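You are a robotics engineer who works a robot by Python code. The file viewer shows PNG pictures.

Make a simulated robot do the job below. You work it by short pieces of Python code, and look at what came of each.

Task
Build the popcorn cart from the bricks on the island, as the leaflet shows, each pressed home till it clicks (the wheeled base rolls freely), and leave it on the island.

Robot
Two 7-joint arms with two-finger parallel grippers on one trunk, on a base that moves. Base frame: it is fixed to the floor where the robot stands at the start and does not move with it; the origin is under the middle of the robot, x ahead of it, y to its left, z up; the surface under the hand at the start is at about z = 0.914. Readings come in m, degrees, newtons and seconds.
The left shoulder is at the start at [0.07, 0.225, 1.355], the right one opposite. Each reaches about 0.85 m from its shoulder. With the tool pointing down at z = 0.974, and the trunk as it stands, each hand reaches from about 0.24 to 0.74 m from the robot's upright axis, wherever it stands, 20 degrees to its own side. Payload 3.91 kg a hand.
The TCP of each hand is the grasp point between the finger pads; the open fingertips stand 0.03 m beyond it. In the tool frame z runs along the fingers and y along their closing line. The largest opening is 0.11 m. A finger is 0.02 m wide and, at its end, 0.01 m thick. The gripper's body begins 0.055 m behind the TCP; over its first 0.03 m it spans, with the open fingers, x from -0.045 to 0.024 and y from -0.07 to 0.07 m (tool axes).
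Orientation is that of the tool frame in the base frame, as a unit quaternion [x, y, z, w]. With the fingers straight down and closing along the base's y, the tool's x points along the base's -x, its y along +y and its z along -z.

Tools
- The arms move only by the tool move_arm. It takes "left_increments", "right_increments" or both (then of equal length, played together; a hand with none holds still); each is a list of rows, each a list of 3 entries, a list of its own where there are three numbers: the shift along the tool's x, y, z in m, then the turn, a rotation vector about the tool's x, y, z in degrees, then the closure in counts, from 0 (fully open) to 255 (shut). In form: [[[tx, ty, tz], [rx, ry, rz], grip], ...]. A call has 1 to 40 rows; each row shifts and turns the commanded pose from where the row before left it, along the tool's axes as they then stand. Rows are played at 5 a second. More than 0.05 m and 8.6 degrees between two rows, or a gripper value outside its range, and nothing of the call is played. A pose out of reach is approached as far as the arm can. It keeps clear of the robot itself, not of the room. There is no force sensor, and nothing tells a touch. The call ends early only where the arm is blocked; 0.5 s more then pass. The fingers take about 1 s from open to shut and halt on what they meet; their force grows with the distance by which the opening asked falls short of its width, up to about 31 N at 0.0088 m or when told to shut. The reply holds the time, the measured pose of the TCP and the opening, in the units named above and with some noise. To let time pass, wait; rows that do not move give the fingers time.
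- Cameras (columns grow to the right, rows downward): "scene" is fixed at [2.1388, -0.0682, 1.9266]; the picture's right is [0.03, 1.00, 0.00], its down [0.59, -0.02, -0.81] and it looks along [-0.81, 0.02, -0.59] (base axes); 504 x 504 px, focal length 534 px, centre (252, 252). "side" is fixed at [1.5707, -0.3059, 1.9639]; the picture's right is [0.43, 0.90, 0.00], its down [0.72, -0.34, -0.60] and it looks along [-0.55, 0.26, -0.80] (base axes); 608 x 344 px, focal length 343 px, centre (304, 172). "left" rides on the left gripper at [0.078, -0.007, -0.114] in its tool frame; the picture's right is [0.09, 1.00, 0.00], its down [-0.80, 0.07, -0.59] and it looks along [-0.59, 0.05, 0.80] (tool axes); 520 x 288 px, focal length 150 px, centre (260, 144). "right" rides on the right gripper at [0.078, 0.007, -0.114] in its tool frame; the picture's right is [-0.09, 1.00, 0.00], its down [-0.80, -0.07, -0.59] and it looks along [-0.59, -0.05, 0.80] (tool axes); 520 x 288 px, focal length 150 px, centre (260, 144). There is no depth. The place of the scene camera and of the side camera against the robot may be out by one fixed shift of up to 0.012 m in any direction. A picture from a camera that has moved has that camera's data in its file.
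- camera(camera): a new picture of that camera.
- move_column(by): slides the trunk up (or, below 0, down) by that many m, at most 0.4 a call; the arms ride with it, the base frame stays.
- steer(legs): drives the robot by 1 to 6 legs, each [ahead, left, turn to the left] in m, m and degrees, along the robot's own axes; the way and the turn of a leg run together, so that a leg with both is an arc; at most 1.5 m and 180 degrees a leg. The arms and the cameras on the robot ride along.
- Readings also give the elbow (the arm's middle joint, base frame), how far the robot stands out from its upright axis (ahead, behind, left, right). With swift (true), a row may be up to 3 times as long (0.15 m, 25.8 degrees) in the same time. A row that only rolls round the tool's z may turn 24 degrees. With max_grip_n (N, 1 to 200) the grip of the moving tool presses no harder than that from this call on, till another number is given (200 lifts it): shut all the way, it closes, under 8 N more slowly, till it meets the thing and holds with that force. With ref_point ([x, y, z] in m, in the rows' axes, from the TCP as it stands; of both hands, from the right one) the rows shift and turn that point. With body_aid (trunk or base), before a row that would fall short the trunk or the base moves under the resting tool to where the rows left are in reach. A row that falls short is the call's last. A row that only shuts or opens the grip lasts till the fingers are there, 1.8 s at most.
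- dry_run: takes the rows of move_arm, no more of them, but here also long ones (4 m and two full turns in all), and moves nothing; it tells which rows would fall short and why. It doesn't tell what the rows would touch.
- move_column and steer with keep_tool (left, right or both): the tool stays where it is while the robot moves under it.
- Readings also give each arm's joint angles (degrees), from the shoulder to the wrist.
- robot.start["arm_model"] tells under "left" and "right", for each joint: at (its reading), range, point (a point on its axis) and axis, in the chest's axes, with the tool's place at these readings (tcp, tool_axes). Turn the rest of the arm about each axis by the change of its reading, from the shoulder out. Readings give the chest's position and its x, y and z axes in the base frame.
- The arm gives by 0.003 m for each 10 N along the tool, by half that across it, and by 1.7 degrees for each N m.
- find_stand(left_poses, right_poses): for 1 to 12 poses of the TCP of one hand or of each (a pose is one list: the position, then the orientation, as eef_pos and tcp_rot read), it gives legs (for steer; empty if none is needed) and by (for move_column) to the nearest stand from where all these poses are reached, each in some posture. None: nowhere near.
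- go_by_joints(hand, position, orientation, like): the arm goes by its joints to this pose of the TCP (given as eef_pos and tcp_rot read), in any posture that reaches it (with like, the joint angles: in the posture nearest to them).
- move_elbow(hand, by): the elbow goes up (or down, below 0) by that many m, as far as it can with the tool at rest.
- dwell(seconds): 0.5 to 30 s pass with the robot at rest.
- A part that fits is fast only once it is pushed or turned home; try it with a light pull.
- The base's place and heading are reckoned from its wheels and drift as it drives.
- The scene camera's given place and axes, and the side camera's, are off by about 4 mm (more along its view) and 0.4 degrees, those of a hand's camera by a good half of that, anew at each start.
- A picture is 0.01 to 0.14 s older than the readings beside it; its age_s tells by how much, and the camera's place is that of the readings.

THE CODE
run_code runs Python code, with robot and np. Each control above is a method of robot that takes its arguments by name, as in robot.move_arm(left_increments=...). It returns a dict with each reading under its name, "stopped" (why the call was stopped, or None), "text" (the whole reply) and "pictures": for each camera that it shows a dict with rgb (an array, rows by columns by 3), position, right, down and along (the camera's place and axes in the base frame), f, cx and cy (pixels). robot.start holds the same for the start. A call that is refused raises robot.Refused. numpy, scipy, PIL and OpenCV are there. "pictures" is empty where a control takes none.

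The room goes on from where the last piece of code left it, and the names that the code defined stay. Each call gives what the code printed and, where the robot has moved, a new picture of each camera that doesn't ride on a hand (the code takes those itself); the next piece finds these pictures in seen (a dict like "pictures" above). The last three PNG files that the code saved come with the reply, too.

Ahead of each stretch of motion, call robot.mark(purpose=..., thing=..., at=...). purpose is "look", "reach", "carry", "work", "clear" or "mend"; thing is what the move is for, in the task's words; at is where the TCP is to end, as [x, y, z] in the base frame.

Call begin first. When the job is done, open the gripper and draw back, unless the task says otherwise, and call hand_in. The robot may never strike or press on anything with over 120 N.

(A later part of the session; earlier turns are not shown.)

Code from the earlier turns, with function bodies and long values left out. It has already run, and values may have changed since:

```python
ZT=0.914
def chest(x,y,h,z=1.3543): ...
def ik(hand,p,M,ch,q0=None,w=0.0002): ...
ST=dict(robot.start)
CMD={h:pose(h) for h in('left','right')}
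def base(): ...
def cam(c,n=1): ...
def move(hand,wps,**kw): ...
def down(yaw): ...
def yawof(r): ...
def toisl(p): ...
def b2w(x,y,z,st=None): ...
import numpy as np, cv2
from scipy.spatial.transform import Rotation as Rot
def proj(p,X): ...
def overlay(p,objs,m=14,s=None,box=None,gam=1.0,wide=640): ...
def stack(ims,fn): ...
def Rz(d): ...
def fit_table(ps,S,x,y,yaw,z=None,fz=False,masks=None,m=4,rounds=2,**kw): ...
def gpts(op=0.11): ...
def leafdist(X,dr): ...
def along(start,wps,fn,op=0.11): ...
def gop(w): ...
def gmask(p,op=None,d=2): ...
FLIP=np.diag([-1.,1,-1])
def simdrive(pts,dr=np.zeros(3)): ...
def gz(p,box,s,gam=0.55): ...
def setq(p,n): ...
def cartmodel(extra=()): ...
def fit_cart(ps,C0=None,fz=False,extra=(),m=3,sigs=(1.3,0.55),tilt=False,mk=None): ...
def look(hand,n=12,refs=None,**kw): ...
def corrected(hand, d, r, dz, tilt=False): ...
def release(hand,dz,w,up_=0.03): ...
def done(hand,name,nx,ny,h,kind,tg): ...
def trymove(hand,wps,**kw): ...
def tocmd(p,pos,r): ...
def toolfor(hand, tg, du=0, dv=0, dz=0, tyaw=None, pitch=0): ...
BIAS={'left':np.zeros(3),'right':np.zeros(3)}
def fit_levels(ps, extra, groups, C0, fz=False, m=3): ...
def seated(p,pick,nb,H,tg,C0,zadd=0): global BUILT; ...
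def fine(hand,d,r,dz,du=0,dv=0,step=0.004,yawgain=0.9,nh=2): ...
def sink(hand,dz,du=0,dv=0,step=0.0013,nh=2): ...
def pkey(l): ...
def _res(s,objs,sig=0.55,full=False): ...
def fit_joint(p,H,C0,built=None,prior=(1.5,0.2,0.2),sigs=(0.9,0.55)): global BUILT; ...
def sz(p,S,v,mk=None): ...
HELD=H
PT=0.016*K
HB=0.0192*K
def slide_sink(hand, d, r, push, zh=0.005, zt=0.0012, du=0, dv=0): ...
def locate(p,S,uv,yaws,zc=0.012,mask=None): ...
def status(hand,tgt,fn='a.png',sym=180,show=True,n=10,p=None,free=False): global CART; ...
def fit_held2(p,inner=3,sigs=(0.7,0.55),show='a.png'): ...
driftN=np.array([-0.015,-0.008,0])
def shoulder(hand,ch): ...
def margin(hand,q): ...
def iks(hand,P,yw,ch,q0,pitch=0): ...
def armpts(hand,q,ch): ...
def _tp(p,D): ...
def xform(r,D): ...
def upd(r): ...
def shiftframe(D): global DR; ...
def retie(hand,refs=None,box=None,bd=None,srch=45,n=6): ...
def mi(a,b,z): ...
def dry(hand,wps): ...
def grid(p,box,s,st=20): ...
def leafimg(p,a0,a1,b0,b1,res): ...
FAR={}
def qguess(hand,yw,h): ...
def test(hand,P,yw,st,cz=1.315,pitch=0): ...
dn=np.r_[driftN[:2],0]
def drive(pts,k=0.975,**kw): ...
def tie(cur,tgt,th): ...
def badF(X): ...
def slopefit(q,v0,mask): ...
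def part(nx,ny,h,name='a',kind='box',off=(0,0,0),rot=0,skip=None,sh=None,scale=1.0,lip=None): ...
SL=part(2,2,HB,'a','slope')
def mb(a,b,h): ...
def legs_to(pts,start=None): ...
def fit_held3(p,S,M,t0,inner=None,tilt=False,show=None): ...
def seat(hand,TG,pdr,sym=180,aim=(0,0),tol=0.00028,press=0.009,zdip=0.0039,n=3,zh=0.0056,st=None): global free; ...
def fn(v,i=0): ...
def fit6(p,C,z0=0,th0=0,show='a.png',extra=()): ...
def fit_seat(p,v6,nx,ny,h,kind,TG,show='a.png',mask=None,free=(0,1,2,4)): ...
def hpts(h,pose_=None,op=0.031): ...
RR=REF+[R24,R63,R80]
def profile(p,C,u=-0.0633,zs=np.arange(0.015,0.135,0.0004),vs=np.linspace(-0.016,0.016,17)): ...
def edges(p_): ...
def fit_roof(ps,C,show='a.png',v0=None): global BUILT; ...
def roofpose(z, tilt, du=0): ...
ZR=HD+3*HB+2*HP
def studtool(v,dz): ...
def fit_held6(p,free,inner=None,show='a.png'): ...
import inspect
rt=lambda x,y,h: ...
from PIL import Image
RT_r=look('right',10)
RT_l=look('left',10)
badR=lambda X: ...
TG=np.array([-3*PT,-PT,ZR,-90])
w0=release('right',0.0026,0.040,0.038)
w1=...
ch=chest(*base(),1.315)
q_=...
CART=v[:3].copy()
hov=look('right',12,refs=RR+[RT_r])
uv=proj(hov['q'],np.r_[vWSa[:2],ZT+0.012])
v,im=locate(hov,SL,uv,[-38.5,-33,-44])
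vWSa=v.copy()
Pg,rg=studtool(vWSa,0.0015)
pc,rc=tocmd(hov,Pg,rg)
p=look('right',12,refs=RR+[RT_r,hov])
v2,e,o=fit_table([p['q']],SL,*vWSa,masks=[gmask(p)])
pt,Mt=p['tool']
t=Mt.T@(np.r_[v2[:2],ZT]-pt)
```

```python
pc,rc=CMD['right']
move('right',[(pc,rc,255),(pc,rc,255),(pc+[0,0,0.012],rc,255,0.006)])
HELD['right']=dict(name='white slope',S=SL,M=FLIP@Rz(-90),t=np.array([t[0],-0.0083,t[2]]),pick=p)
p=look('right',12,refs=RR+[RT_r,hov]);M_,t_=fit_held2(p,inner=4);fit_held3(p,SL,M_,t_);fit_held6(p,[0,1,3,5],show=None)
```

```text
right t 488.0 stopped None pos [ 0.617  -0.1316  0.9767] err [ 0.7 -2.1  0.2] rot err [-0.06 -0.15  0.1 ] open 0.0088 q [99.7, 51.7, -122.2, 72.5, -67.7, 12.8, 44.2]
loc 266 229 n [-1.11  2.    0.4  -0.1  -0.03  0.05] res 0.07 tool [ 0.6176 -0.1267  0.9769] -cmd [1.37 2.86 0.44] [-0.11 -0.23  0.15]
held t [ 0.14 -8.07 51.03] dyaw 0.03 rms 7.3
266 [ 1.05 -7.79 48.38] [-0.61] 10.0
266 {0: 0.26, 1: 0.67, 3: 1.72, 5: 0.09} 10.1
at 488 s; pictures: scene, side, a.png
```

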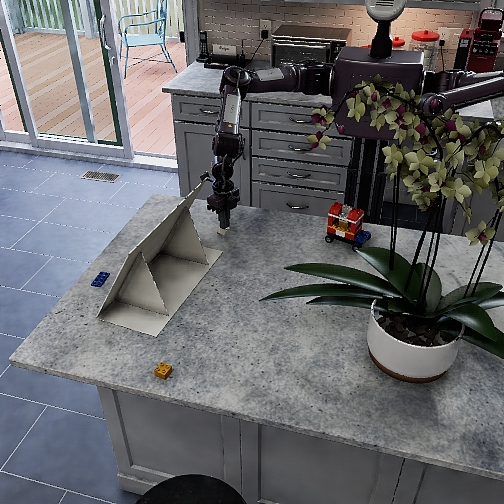

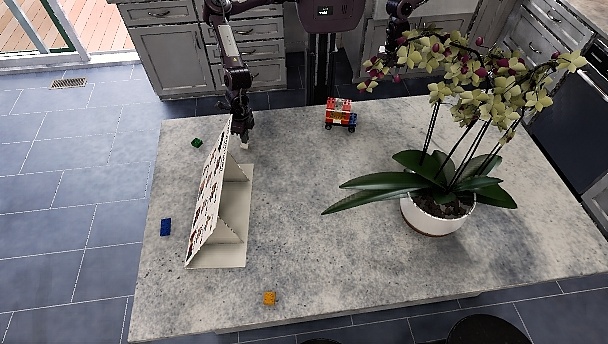

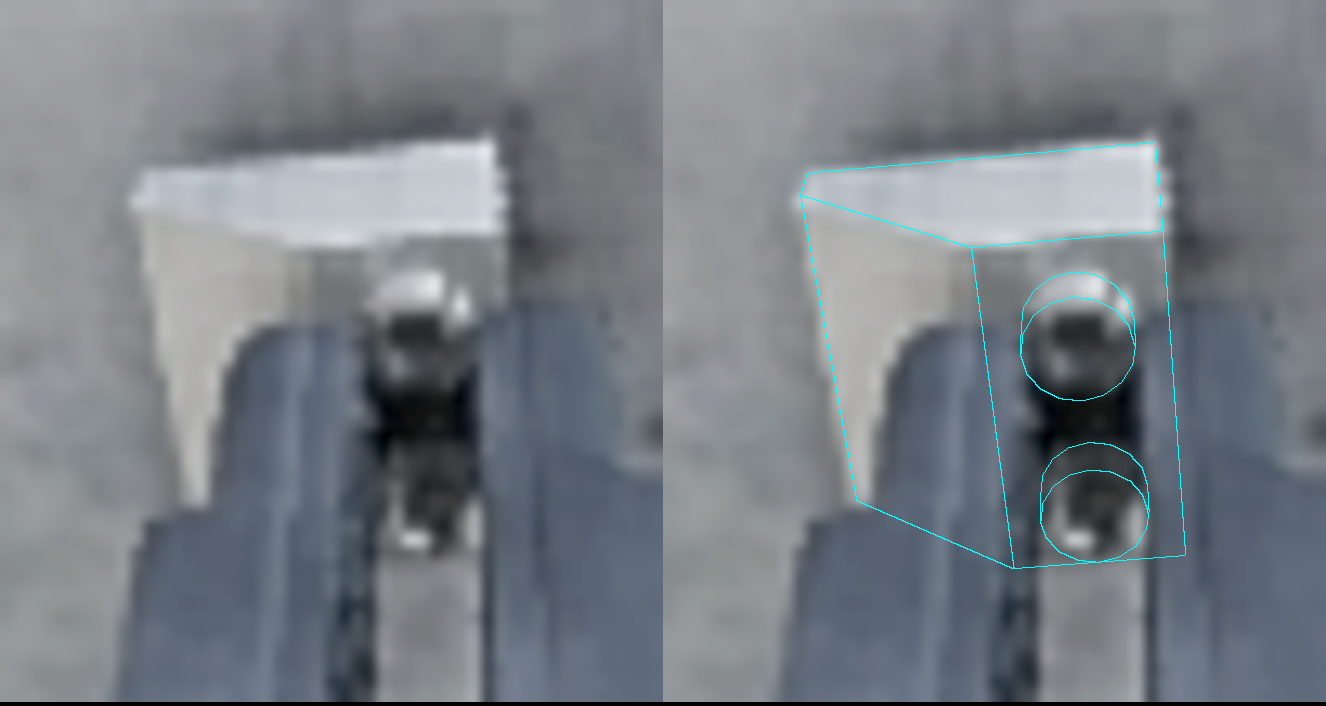

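```python
HELD['right'].update(M=M_,t=t_)
TG=np.array([-PT,-PT,ZR,-90]);BIAS['right']=np.array([0.0005,0.002,-0.0006])
P1,r1=toolfor('right',TG,dv=-0.002,dz=0.029,tyaw=0)
robot.mark(purpose='carry',thing='white slope',at=list(map(float,P1-[0,0,0.029])))
pc,rc=CMD['right']
w=[(pc+[-0.012,0.025,0.05],down(51),255),(np.array([0.615,0.06,1.095]),down(54),255),(P1+[-0.01,-0.03,0.014],r1,255),(P1,r1,255),(P1,r1,255)]
print(along(CMD['right'],w,lambda X:leafdist(X,driftN),0.01))
if trymove('right',w):
    p,d,r=status('right',TG,sym=360)
```

```text
[np.float64(0.044), np.float64(0.061), np.float64(0.182), np.float64(0.317), np.float64(0.342)]
right t 492.0 stopped None pos [0.6632 0.2607 1.0962] err [-1.   1.1 -0.1] rot err [ 0.05 -0.1   0.15] open 0.0088 q [115.6, 13.9, -113.1, 97.2, -70.3, 22.2, 98.6]
[267] offset [-0.46 -0.88 28.91] rot [-0.22 -0.11 -0.13] | cart [ 0.6652  0.2804 55.6586] held d [-0. -0.  0.] rms 9.4 | tool-cmd [-1.07  2.37 -0.72] n [-1.5  2.2  0.8 -0.  -0.1  0. ]
at 492 s; pictures: scene, side, a.png
```

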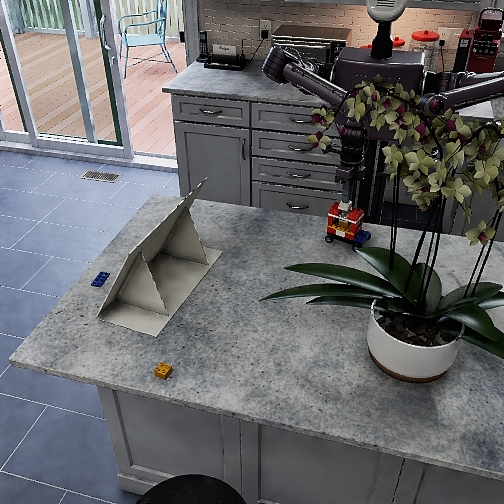

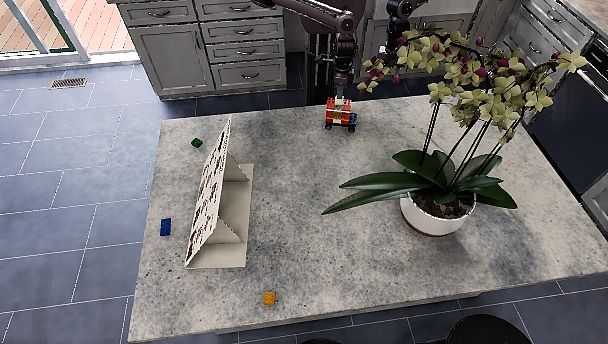

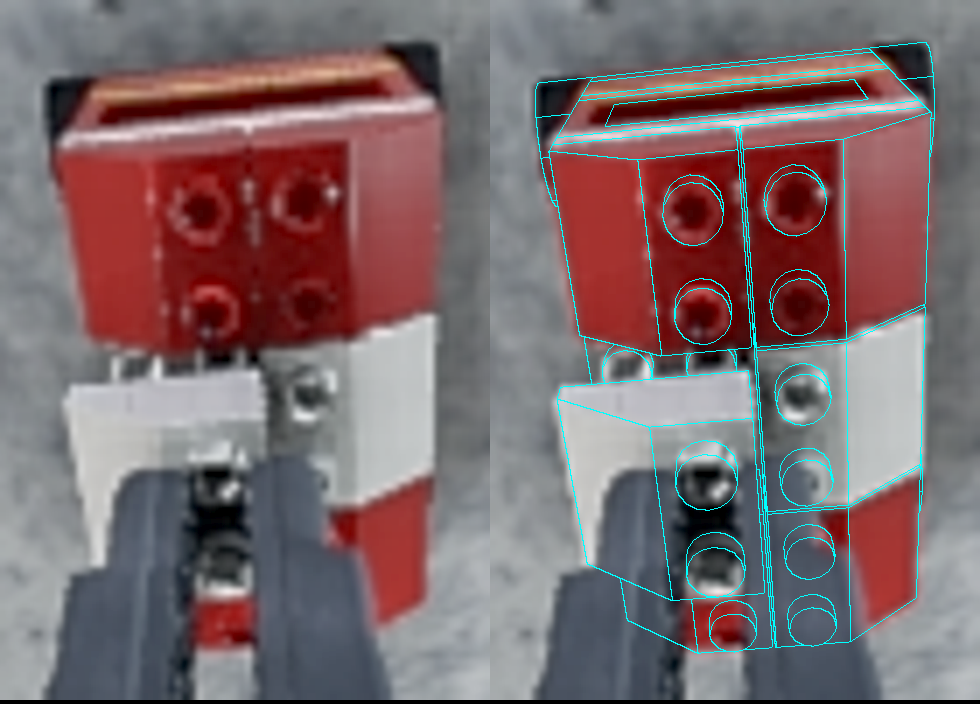

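```python
fine('right',d,r,0.0208,du=-0.00015,dv=-0.0013,step=0.004)
p,d,r=status('right',TG,sym=360,show=False)
```

```text
right t 493.0 stopped None pos [0.6651 0.2607 1.0888] err [0.4 1.  0.6] rot err [ 0.05 -0.1   0.15] open 0.0088 q [114.7, 13.6, -113.5, 96.7, -69.8, 21.4, 98.5]
[268] offset [ 0.42 -2.1  21.25] rot [-0.2  -0.1  -0.12] | cart [ 0.6653  0.2803 55.6794] held d [-0. -0.  0.] rms 9.2 | tool-cmd [-0.02  2.31 -0.27] n [-0.7  2.7 -0.5  0.1 -0.1 -0. ]
at 493 s; pictures: scene, side
```

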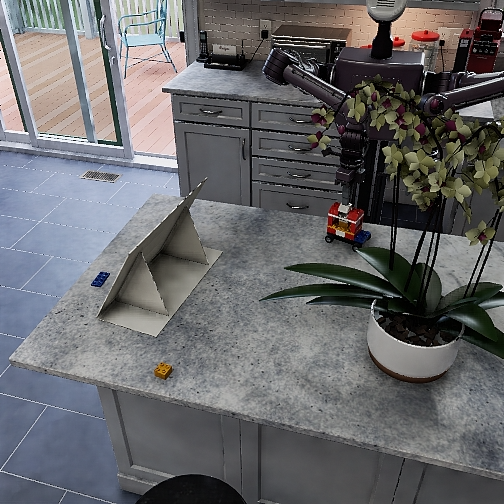

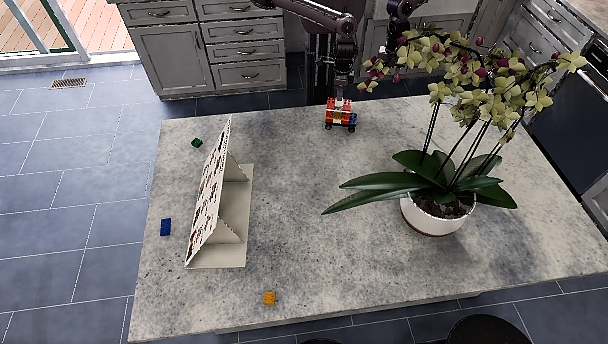

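```python
robot.mark(purpose='work',thing='white slope',at=list(map(float,CMD['right'][0]-[0,0,d[2]])))
free=p['free'].copy()
slide_sink('right',d,r*0,(0,0),zh=0.0200,zt=0.0172,du=-0.0001,dv=-0.0013)
p,d,r=status('right',TG,sym=360)
```

```text
right t 494.5 stopped None pos [0.6639 0.2591 1.085 ] err [ 0.2 -0.6  0.9] rot err [ 0.05 -0.1   0.15] open 0.0088 q [114.2, 13.7, -113.6, 97.1, -69.5, 20.8, 98.8]
[269] offset [-0.39 -0.69 16.98] rot [-0.21 -0.09 -0.08] | cart [ 0.6652  0.2801 55.6035] held d [-0.   -0.01 -0.  ] rms 9.2 | tool-cmd [-0.85  2.25 -0.49] n [-0.9  1.   0.  -0.  -0.1 -0.1]
at 495 s; pictures: scene, side, a.png
```

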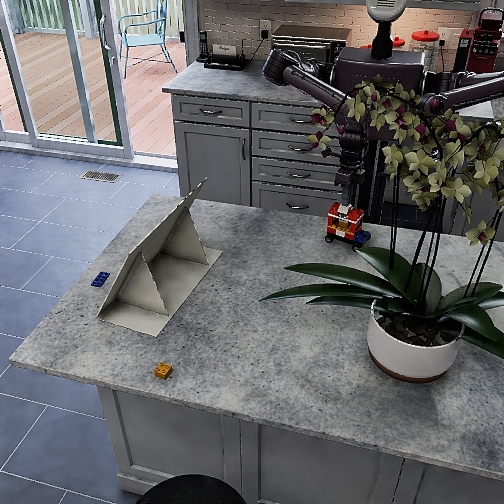

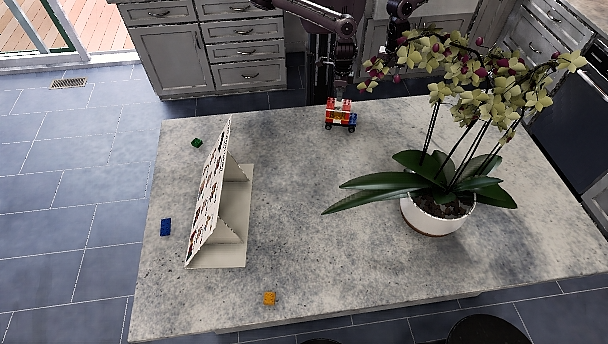

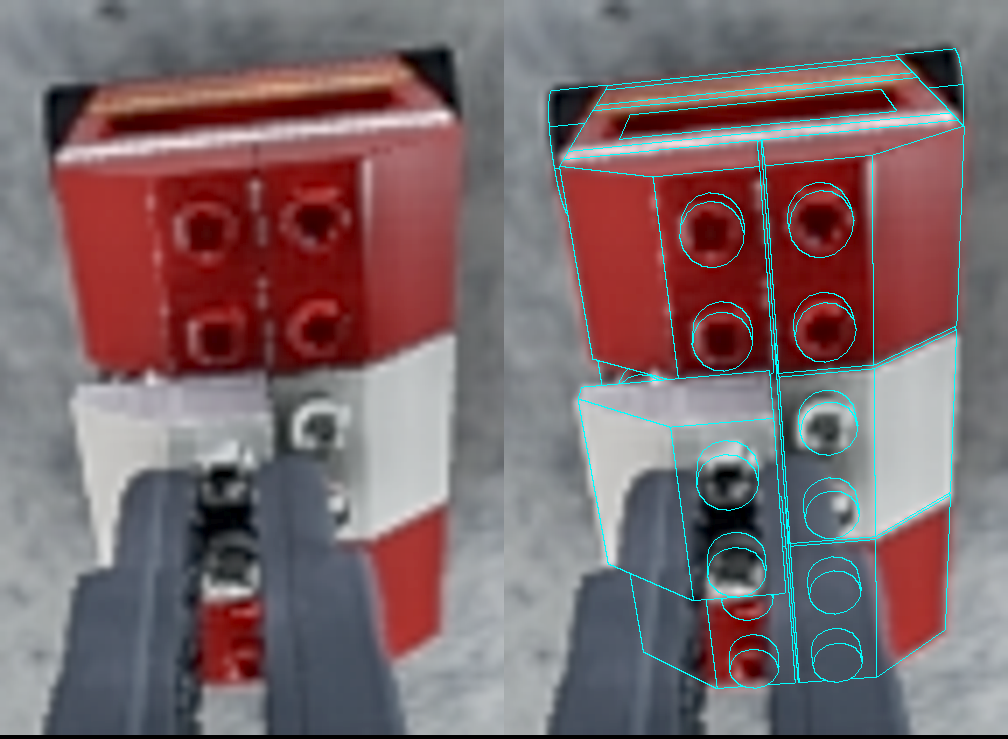

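```python
free=p['free'].copy()
p1,r1=corrected('right',d-[-0.0003,-0.0001,0],r*0,0.0058);p2=p1+Rz(CART[2])@[0,0.0005,-0.0043]
move('right',[(p1,r1,255,0.003),(p1,r1,255),(p2,r1,255,0.0015),(p2,r1,255),(p2,r1,255)])
p,d,r=status('right',TG,sym=360)
```

```text
right t 496.6 stopped None pos [0.663  0.2604 1.0701] err [ 0.1 -0.1  1.5] rot err [ 0.05 -0.1  -0.05] open 0.0088 q [112.6, 13.4, -114.2, 96.9, -68.6, 19.2, 99.0]
[270] offset [ 0.03 -0.28  3.29] rot [-0.25 -0.13 -0.2 ] | cart [ 0.6651  0.28   55.6849] held d [ 0.01 -0.01 -0.  ] rms 8.6 | tool-cmd [-0.19  2.06  1.29] n [-2.3  0.7 -0.4 -0.  -0.   0. ]
at 497 s; pictures: scene, side, a.png
```

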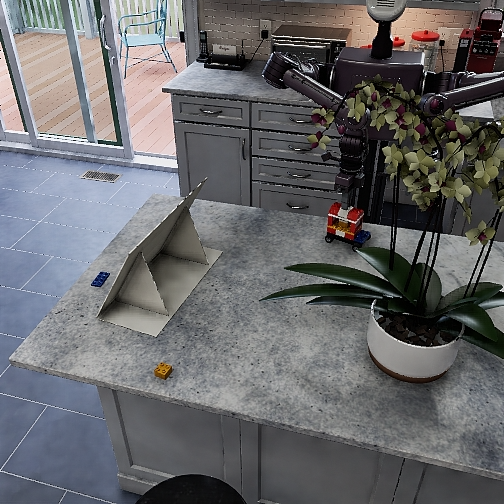

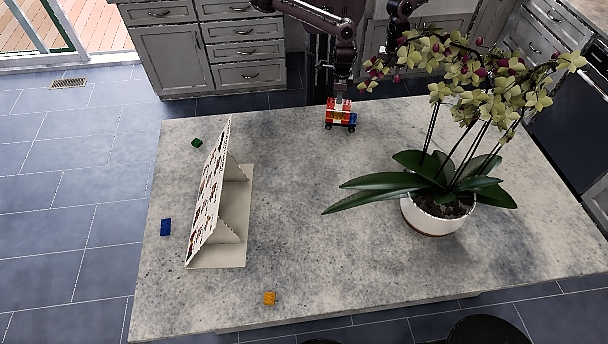

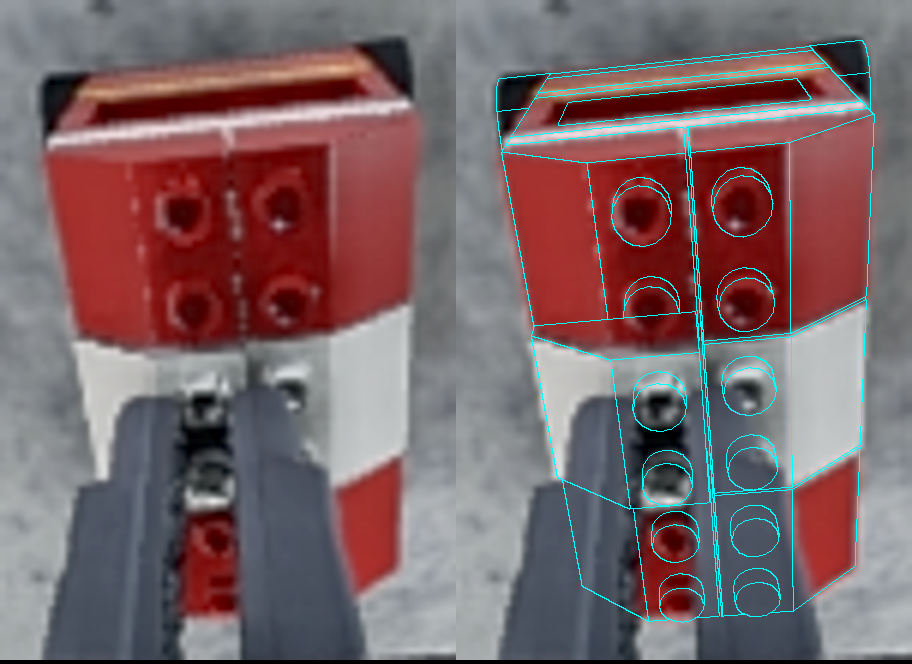

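```python
sink('right',0.0034,dv=0.0001,step=0.0017)
p,d,r=status('right',TG,sym=360,show=False)
```

```text
right t 497.7 stopped None pos [0.6641 0.2621 1.0707] err [1.3 1.7 5.5] rot err [ 0.11 -0.2  -0.05] open 0.0088 q [112.4, 13.3, -114.3, 96.6, -68.5, 19.1, 98.8]
[271] offset [ 0.03 -0.29  2.8 ] rot [-0.34 -0.21 -0.23] | cart [ 0.6656  0.2808 55.7221] held d [ 0.01 -0.01 -0.  ] rms 8.3 | tool-cmd [0.33 2.78 4.19] n [-1.2  2.   0.3  0.  -0.  -0.1]
at 498 s; pictures: scene, side
```

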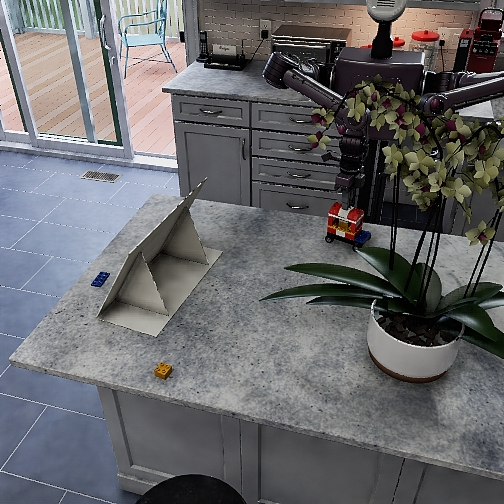

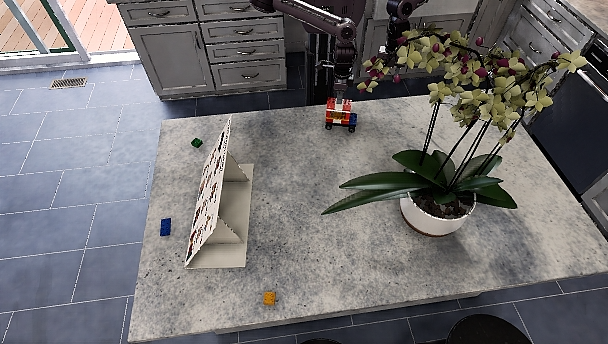

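```python
zhome=p['tool'][0][2];p_in=p
pc,rc=CMD['right'];p0=pc+[0,0,0.0046]
sh=Rz(CART[2])@[0,-0.003,0]
move('right',[(p0,rc,255,0.005),(p0,rc,gop(0.0135)),(p0+[0,0,0.0075],rc,gop(0.0135),0.008),(p0+[0,0,0.0075]+sh,rc,255),(p0+[0,0,0.0075]+sh,rc,255),(p0+[0,0,0.0075]+sh,rc,255)])
done('right','white slope',2,2,HB,'slope',TG)
p=look('right');v,e,o=fit_cart([p]);CART=v[:3].copy();fit_levels([p],(),[[16]],CART)
free=p['tool'][0]-CMD['right'][0]
print('tool in cart',Rz(-CART[2])@(p['tool'][0]-np.r_[CART[:2],zhome])*1000)
stack([overlay(p['q'],o,gam=0.7,m=6,wide=700)],'a.png')
```

```text
right t 499.4 stopped None pos [0.6659 0.259  1.0777] err [0.6 0.2 0.4] rot err [ 0.    0.   -0.05] open 0.0003 q [114.1, 13.2, -114.8, 96.6, -68.3, 20.8, 98.7]
loc 272 644 n [-1.97  1.37 -0.52  0.08 -0.03 -0.  ] res 0.05 tool [0.6651 0.2607 1.0768] -cmd [-0.17  1.94 -0.51] [-0.09 -0.18 -0.02]
levels [ 0.6656  0.2803 55.6631] [2.44] 8.1
tool in cart [-16.5284 -10.6651   7.404 ]
at 499 s; pictures: scene, side, a.png
```

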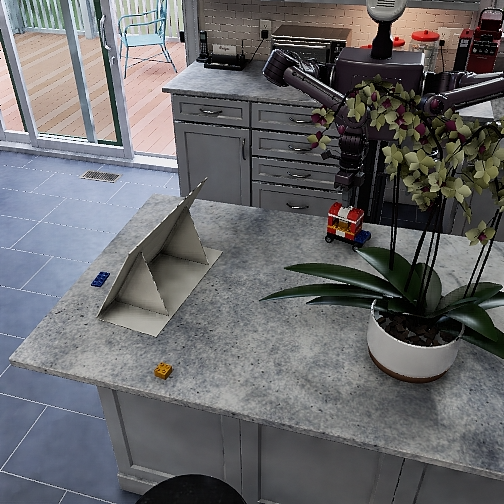

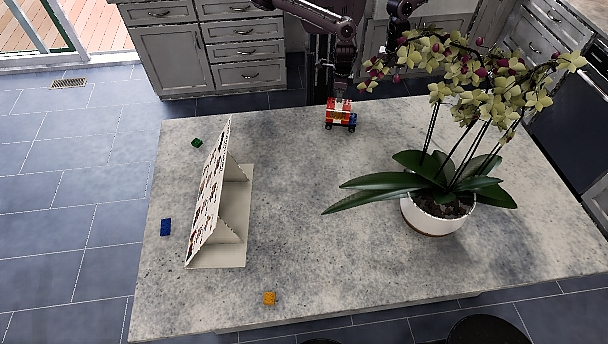

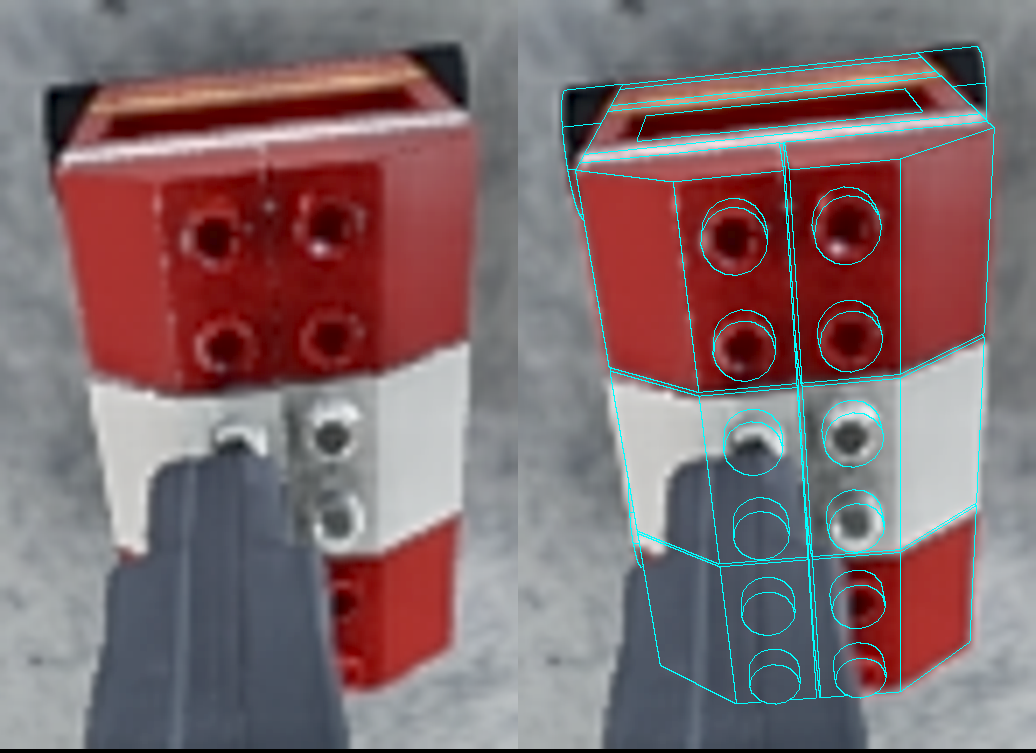

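```python
pc,rc=CMD['right'];du=Rz(CART[2])@[0.0005,0,0]
move('right',[(pc+du-[0,0,0.004],rc,255,0.004),(pc+du-[0,0,0.0074+0.0092],rc,255,0.002)]+[(pc+du-[0,0,0.0074+0.0092],rc,255)]*2)
p=look('right');v,e,o=fit_cart([p]);CART=v[:3].copy();fit_levels([p],(),[[16]],CART)
print('tool in cart',Rz(-CART[2])@(p['tool'][0]-np.r_[CART[:2],zhome])*1000)
stack([overlay(p['q'],o,gam=0.7,m=6,wide=700)],'a.png')
```

```text
right t 501.7 stopped None pos [0.6677 0.2608 1.0701] err [2.1 1.6 9.4] rot err [ 0.11 -0.46 -0.11] open 0.0003 q [112.9, 12.9, -115.2, 95.7, -67.7, 19.7, 98.4]
loc 273 634 n [-2.65  1.54 -0.18  0.08 -0.06  0.01] res 0.05 tool [0.6666 0.2617 1.0691] -cmd [1.09 2.53 8.37] [ 0.02 -0.58 -0.06]
levels [ 0.6659  0.2812 55.6678] [3.08] 7.9
tool in cart [-15.6894 -11.4279  -0.3189]
at 502 s; pictures: scene, side, a.png
```

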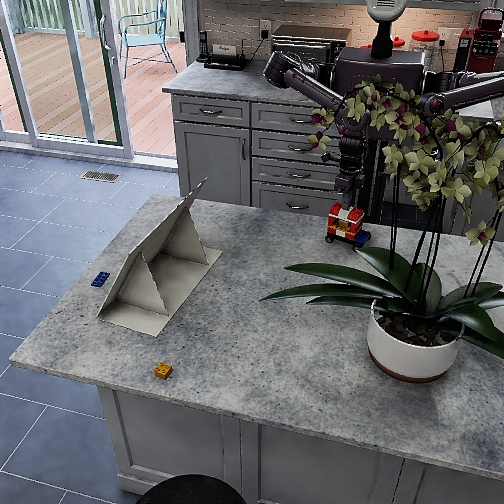

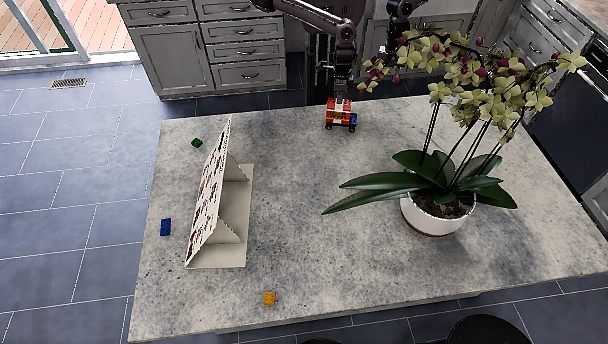

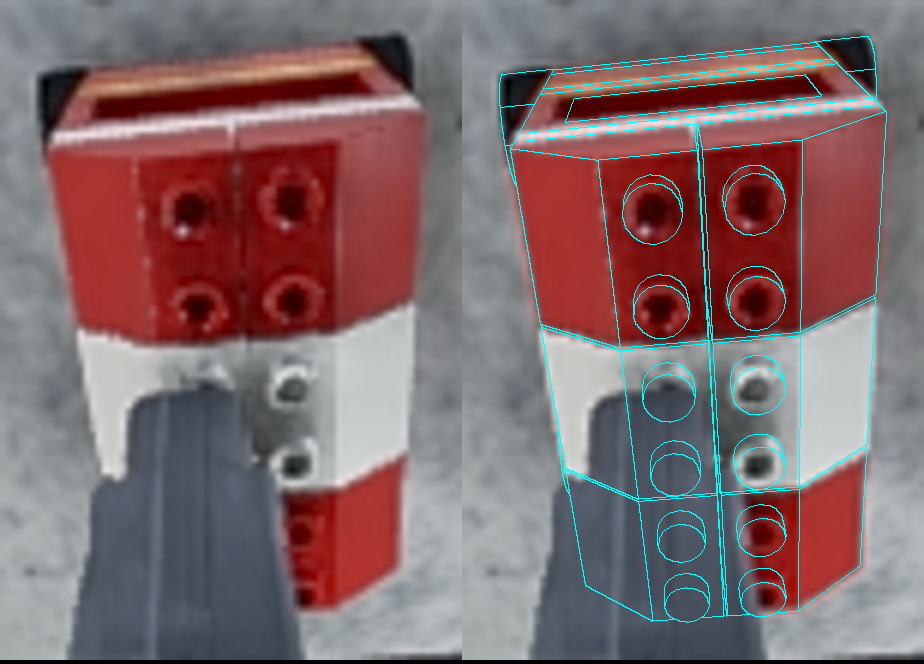

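```python
p_press=p;pc,rc=CMD['right'];Pt=b2w(0.38,-0.2,1.11)
robot.mark(purpose='clear',thing='white slope',at=list(map(float,Pt)))
P2=pc+[0,0,0.045]+Rz(CART[2])@[-0.005,0.006,0]
move('right',[(pc+[0,0,0.014],rc,255,0.007),(P2,rc,gop(0.052),0.011),(P2,rc,gop(0.052))])
p=look('right');v,e,o=fit_cart([p]);CART=v[:3].copy();fit_levels([p],(),[[16],[13]],CART);fit_levels([p],(),[[16],[13],[11],[12],[14],[15]],CART)
stack([overlay(p['q'],o,gam=0.8,m=6,wide=760)],'a.png');chk2=p
ps=cam('scene',16);pd=cam('side',16)
stack([np.hstack([gz(ps,(318,190,378,255),10,0.8),gz(pd,(312,82,366,140),11.2,0.8)[:649]]) if False else gz(ps,(318,190,378,255),12,0.8)],'b.png')
```

```text
right t 503.2 stopped None pos [0.6577 0.2578 1.1045] err [-0.  -0.6 -1.2] rot err [-0.1  -0.05  0.05] open 0.0526 q [116.5, 15.0, -112.2, 98.7, -71.3, 22.7, 98.9]
loc 274 686 n [-0.29  1.71 -0.82  0.04 -0.06  0.01] res 0.05 tool [0.6574 0.2594 1.1041] -cmd [-0.33  0.94 -1.68] [-0.12 -0.23 -0.04]
levels [ 0.6653  0.2799 55.6609] [0.83 0.78] 7.9
levels [ 0.6653  0.2799 55.6324] [ 0.76  0.74 -0.35 -0.1  -0.18  0.43] 7.9
at 503 s; pictures: scene, side, a.png, b.png
```

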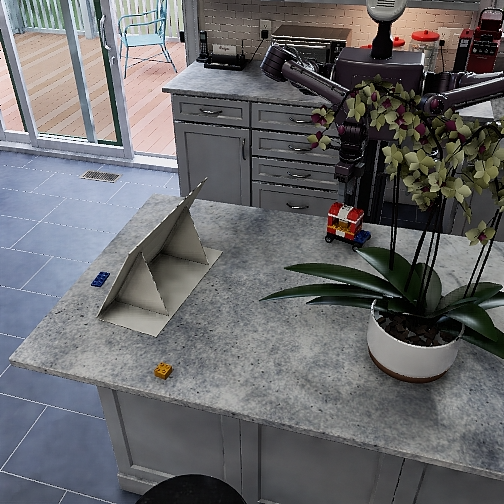

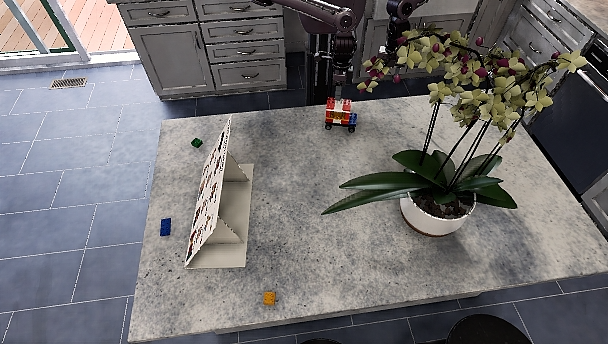

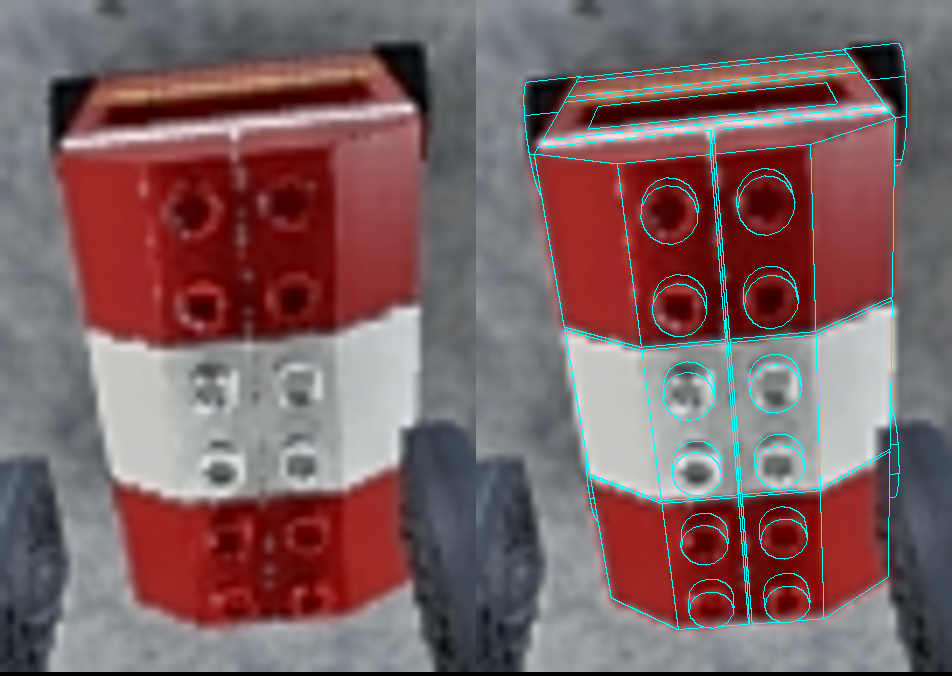

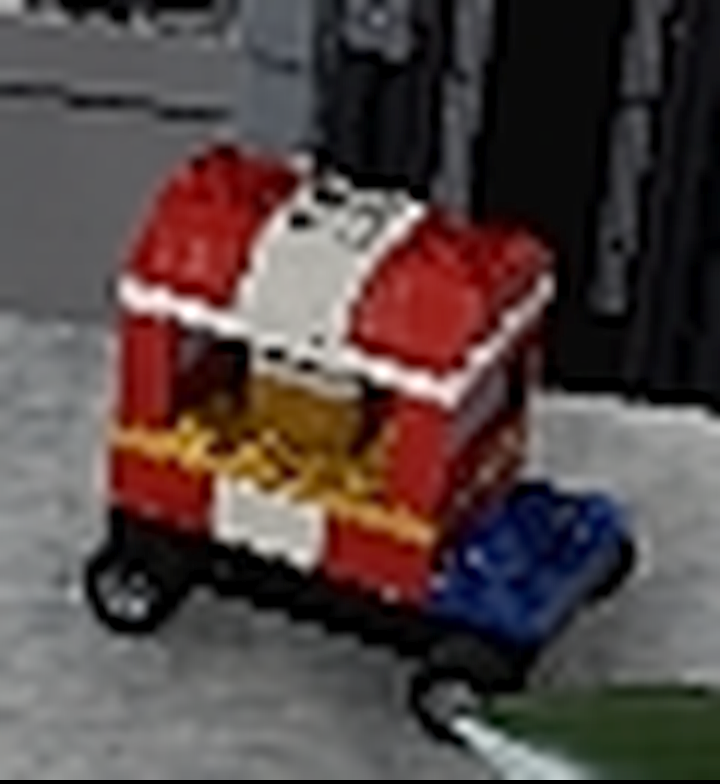

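```python
a=np.array(Image.fromarray(ps['rgb']).crop((322,198,372,250)).resize((800,832),Image.NEAREST))
b=np.array(Image.fromarray(pd['rgb']).crop((318,90,362,136)).resize((795,832),Image.NEAREST))
Image.fromarray(np.hstack([a,b])).save('a.png')
print(ps['rgb'][216:226,336:350].mean(2).round().astype(int))
print(pd['rgb'][106:116,331:345].mean(2).round().astype(int))
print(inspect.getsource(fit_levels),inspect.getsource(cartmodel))
```

```text
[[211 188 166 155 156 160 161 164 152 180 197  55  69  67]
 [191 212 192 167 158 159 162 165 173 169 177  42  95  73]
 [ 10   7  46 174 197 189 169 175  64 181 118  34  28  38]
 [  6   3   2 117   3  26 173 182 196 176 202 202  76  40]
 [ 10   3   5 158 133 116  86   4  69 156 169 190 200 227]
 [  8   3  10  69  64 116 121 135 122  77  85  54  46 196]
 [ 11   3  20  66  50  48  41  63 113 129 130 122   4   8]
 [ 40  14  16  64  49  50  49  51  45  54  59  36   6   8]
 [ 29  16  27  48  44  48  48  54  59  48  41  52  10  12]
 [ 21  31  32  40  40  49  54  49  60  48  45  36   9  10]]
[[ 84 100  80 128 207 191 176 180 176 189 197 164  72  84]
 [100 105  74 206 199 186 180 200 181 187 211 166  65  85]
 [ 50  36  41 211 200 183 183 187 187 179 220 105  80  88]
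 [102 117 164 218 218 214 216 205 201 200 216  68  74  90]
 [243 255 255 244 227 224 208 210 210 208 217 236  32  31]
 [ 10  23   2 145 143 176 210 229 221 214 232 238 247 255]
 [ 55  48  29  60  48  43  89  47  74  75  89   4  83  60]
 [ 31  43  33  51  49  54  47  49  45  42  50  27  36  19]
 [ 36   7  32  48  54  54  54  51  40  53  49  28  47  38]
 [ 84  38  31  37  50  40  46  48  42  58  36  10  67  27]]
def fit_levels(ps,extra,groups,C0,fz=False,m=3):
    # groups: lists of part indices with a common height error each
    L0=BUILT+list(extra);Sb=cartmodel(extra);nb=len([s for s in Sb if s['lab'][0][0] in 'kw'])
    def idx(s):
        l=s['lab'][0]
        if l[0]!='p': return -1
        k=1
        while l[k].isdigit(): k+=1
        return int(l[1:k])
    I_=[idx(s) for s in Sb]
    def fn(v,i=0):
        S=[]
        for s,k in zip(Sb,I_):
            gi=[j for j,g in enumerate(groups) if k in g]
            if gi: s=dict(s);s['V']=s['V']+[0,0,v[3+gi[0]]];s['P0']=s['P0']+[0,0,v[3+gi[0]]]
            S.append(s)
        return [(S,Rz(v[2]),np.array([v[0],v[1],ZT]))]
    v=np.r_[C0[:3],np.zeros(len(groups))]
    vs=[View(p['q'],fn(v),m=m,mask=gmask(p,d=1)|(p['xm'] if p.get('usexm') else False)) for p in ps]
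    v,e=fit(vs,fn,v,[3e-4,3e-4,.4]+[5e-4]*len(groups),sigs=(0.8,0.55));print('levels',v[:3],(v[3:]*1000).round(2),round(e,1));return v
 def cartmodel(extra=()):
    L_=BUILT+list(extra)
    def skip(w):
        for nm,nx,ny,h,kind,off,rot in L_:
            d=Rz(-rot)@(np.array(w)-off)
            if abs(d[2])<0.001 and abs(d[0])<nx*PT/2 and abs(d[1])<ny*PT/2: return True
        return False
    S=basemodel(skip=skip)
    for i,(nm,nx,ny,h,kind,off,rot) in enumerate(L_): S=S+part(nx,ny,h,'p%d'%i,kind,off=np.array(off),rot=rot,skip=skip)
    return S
at 503 s; pictures: a.png
```

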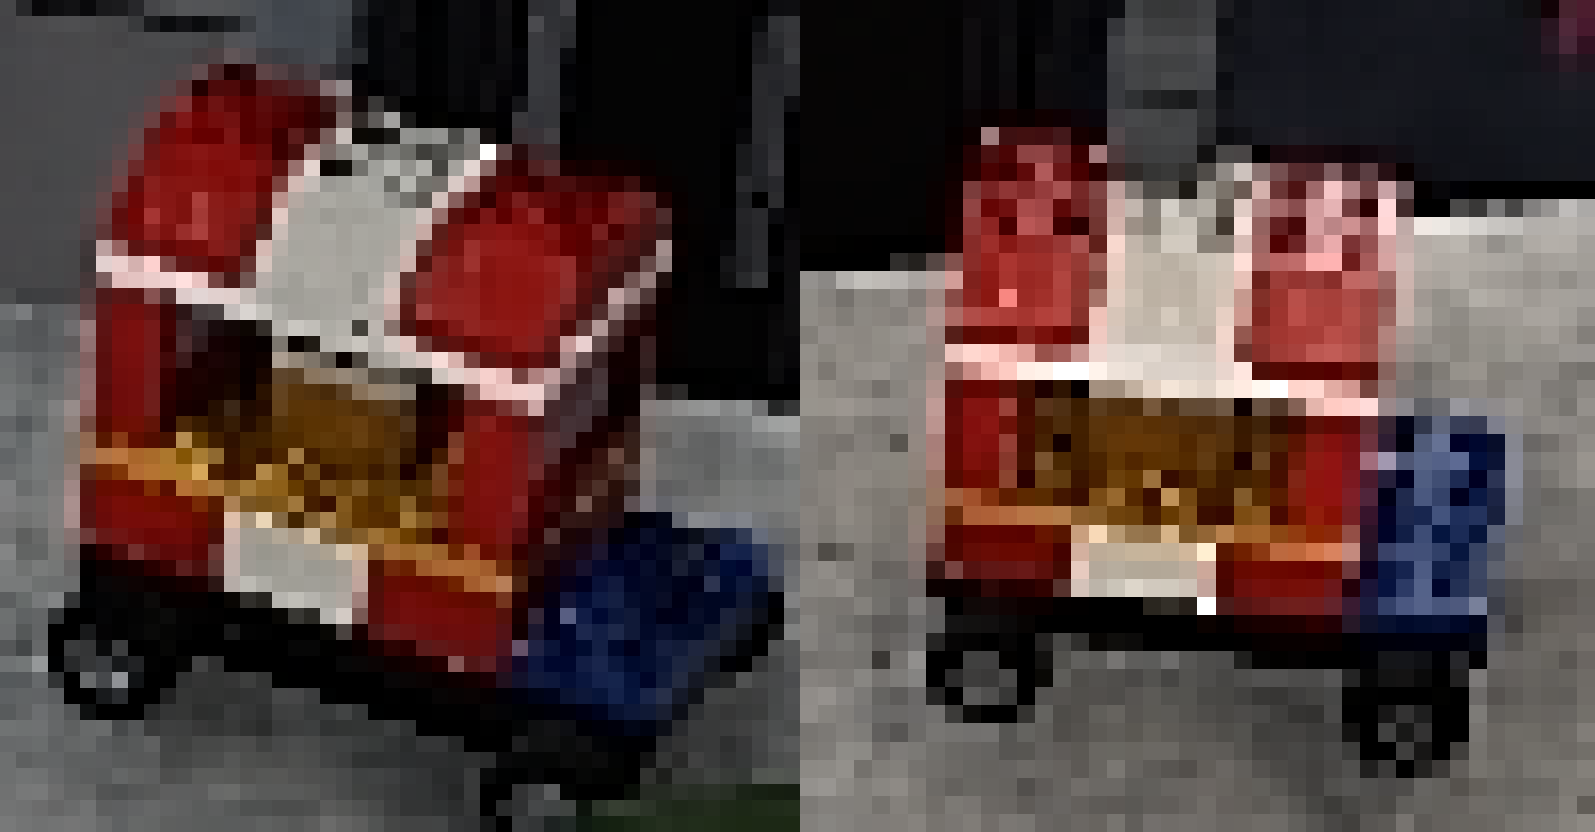

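```python
hb=base();Pt=b2w(0.38,-0.2,1.11)
trymove('right',[(Pt,down(hb[2]+68),gop(0.052))])
for st in [(1.10,-0.93,90),(1.12,-0.94,90),(1.12,-0.94,86),(1.14,-0.94,90),(1.10,-0.95,85)]:
    ab=toisl(np.array(st[:2]));ch=chest(*st,1.315);out=[]
    for h,P,yw in [('right',np.r_[FAR['Y22b'][:2],ZT+0.037],152),('right',np.r_[FAR['Y22b'][:2],ZT+0.09],152),('left',np.r_[FAR['B24b'][:2],ZT+0.031],75.6)]:
        q_,e,er=ik(h,P,down(yw).as_matrix(),ch,np.array(ST[h+'_joint angles']));X,J=armpts(h,q_,ch)
        out.append(f"{q_.round(0)} e={e*1000:.0f} m={margin(h,q_).min():.0f} d={leafdist(X,np.zeros(3)):.3f} hand={leafdist(down(yw).apply(gpts(0.052))+P,np.zeros(3)):.3f}")
    print(st,ab.round(3));print('\n'.join(out))
route=[(-0.05,-0.45,20),(0.30,-0.89,60),rt(0.98,-1.06,85),rt(1.12,-0.95,88)]
simdrive(route,driftN)
route2=[(-0.05,-0.45,20),(0.35,-0.95,65),rt(1.12,-0.96,88)]
simdrive(route2,driftN)
```

```text
right t 505.3 stopped None pos [0.5264 0.1211 1.1087] err [-2.3 -0.9 -1.3] rot err [ 0.15 -0.06  0.24] open 0.0526 q [130.0, 49.6, -123.3, 129.0, -73.2, 18.4, 96.2]
(1.1, -0.93, 90) [ 0.889 -0.276]
[  85.   -8. -145.   19.  -59.   48.   71.] e=0 m=2 d=0.108 hand=0.117
[  97.   -3. -145.   35.  -57.   48.   77.] e=0 m=2 d=0.131 hand=0.113
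[  99.   49. -123.  107.  -64.   -2.  131.] e=0 m=20 d=0.092 hand=0.061
(1.12, -0.94, 90) [ 0.911 -0.28 ]
[  84.   -9. -145.   18.  -57.   47.   74.] e=2 m=2 d=0.111 hand=0.117
[  91.   -9. -145.   21.  -62.   50.   71.] e=1 m=2 d=0.125 hand=0.113
[  98.   52. -121.  105.  -65.   -1.  127.] e=0 m=19 d=0.092 hand=0.061
(1.12, -0.94, 86) [ 0.911 -0.28 ]
[  84.  -13. -145.   17.  -53.   45.   76.] e=4 m=2 d=0.116 hand=0.117
[  90.  -13. -145.   20.  -59.   49.   73.] e=3 m=2 d=0.128 hand=0.113
[  99.   58. -123.  108.  -65.   -3.  127.] e=0 m=19 d=0.092 hand=0.061
(1.14, -0.94, 90) [ 0.93  -0.274]
[  84.  -11. -145.   18.  -56.   46.   76.] e=2 m=2 d=0.113 hand=0.117
[  91.  -11. -145.   21.  -61.   50.   73.] e=1 m=2 d=0.127 hand=0.113
[  98.   54. -121.  104.  -65.   -1.  124.] e=0 m=19 d=0.092 hand=0.061
(1.1, -0.95, 85) [ 0.895 -0.295]
[  84.  -12. -145.   16.  -51.   45.   75.] e=6 m=2 d=0.118 hand=0.117
[  90.  -12. -145.   19.  -56.   49.   73.] e=4 m=2 d=0.129 hand=0.113
[  99.   56. -123.  107.  -64.   -2.  130.] e=0 m=20 d=0.092 hand=0.061
leaflet, counter-to-axis, cabinet-to-base, stool legs-to-base
[[0.223 0.349 0.084 0.933]
 [0.316 0.358 0.12  0.826]
 [0.251 0.436 0.218 0.505]
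 [0.136 0.291 0.112 0.357]]
leaflet, counter-to-axis, cabinet-to-base, stool legs-to-base
[[0.223 0.349 0.084 0.933]
 [0.328 0.363 0.123 0.815]
 [0.144 0.3   0.122 0.366]]
at 505 s; pictures: scene, side
```

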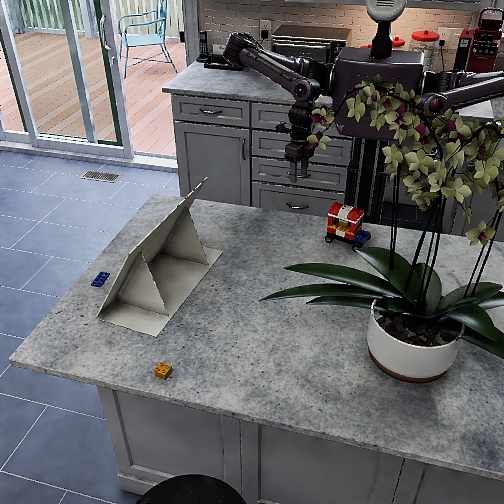

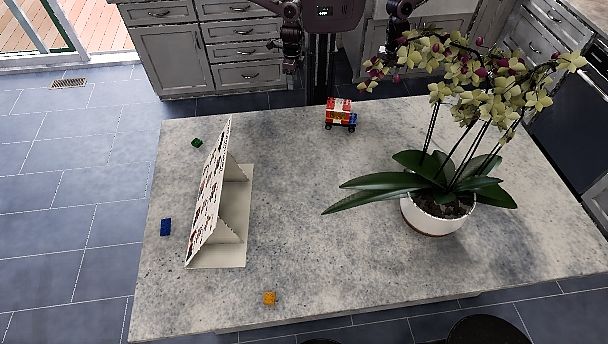

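```python
for st in [(1.22,-0.92,108),(1.20,-0.93,110),(1.24,-0.92,110),(1.18,-0.94,112)]:
    ab=toisl(np.array(st[:2]));ch=chest(*st,1.315);out=[]
    for h,P,yw in [('right',np.r_[FAR['Y22b'][:2],ZT+0.037],152),('right',np.r_[FAR['Y22b'][:2],ZT+0.09],152),('left',np.r_[FAR['B24b'][:2],ZT+0.031],75.6)]:
        q_,e,er=ik(h,P,down(yw).as_matrix(),ch,np.array(ST[h+'_joint angles']));X,J=armpts(h,q_,ch)
        out.append(f"{q_.round(0)} e={e*1000:.0f} m={margin(h,q_).min():.0f} d={leafdist(X,np.zeros(3)):.3f}")
    print(st,round(np.linalg.norm(ab-np.clip(ab,[0,0],[0.885,1.56])),3));print('\n'.join(out))
route=[(-0.05,-0.45,20),(0.32,-0.92,62),rt(0.95,-1.06,92),rt(1.22,-0.925,110)]
simdrive(route,driftN)
```

```text
(1.22, -0.92, 108) 0.258
[  95.   19. -128.   55.  -61.   24.   87.] e=0 m=19 d=0.139
[ 107.   17. -141.   64.  -54.   34.   97.] e=0 m=6 d=0.153
[  96.   36. -120.   88.  -64.    6.  110.] e=0 m=20 d=0.092
(1.2, -0.93, 110) 0.265
[  92.   25. -122.   55.  -65.   19.   81.] e=0 m=19 d=0.143
[ 103.   25. -131.   62.  -63.   27.   87.] e=0 m=16 d=0.155
[  98.   27. -125.   85.  -60.   10.  114.] e=0 m=22 d=0.092
(1.24, -0.92, 110) 0.262
[  94.   20. -126.   55.  -62.   23.   88.] e=0 m=21 d=0.141
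[ 107.   17. -141.   64.  -53.   34.   99.] e=0 m=6 d=0.153
[  97.   34. -122.   85.  -63.    8.  107.] e=0 m=21 d=0.092
(1.18, -0.94, 112) 0.275
[  94.   30. -124.   57.  -64.   20.   80.] e=0 m=20 d=0.142
[ 103.   31. -130.   63.  -65.   25.   83.] e=0 m=17 d=0.155
[  98.   20. -125.   82.  -59.   12.  116.] e=0 m=22 d=0.092
leaflet, counter-to-axis, cabinet-to-base, stool legs-to-base
[[0.223 0.349 0.084 0.933]
 [0.325 0.361 0.122 0.824]
 [0.231 0.445 0.223 0.517]
 [0.187 0.263 0.122 0.315]]
at 505 s; pictures: none, as the robot has not moved
```

```python
route=[(-0.05,-0.45,20),(0.34,-0.93,64),rt(1.18,-0.955,111)]
simdrive(route,driftN)
RT_r2=look('right',10,refs=RR+[RT_r]);RT_l2=look('left',10,refs=RR+[RT_l])
robot.mark(purpose='reach',thing='blue plate and yellow brick',at=[float(FAR['B24b'][0]),float(FAR['B24b'][1]),0.945])
drive(route,k=1)
pr=cam('right',8);pl=cam('left',8)
for p_ in (pr,pl):
    setq(p_,np.zeros(6))
    for k in ('B24b','Y22b'): print(p_['cam'],k,np.round(proj(p_['q'],np.r_[FAR[k][:2],ZT+0.01]+dn),1))
stack([gz(pr,None,2,0.8),gz(pl,None,2,0.8)],'a.png')
```

```text
leaflet, counter-to-axis, cabinet-to-base, stool legs-to-base
[[0.223 0.349 0.084 0.933]
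 [0.319 0.361 0.122 0.813]
 [0.161 0.29  0.133 0.35 ]]
loc 277 1266 n [-0.06  1.54 -0.08  0.03 -0.16  0.01] res 0.05 tool [0.5273 0.1232 1.1079] -cmd [-1.37  1.15 -2.1 ] [ 0.08 -0.09  0.23]
loc 278 579 n [-1.91 -0.74  0.75 -0.02 -0.09 -0.  ] res 0.15 tool [0.6541 0.4837 1.1001] -cmd [0.61 2.59 0.13] [-0.25 -0.26  0.35]
drive 518.4 None [  1.1729  -0.9692 112.155 ] aim [  1.165  -0.963 111.   ]
right B24b [256.6 197.1]
right Y22b [121.4  89.5]
left B24b [259.1 156.8]
left Y22b [145.6 203.6]
at 518 s; pictures: scene, side, a.png
```

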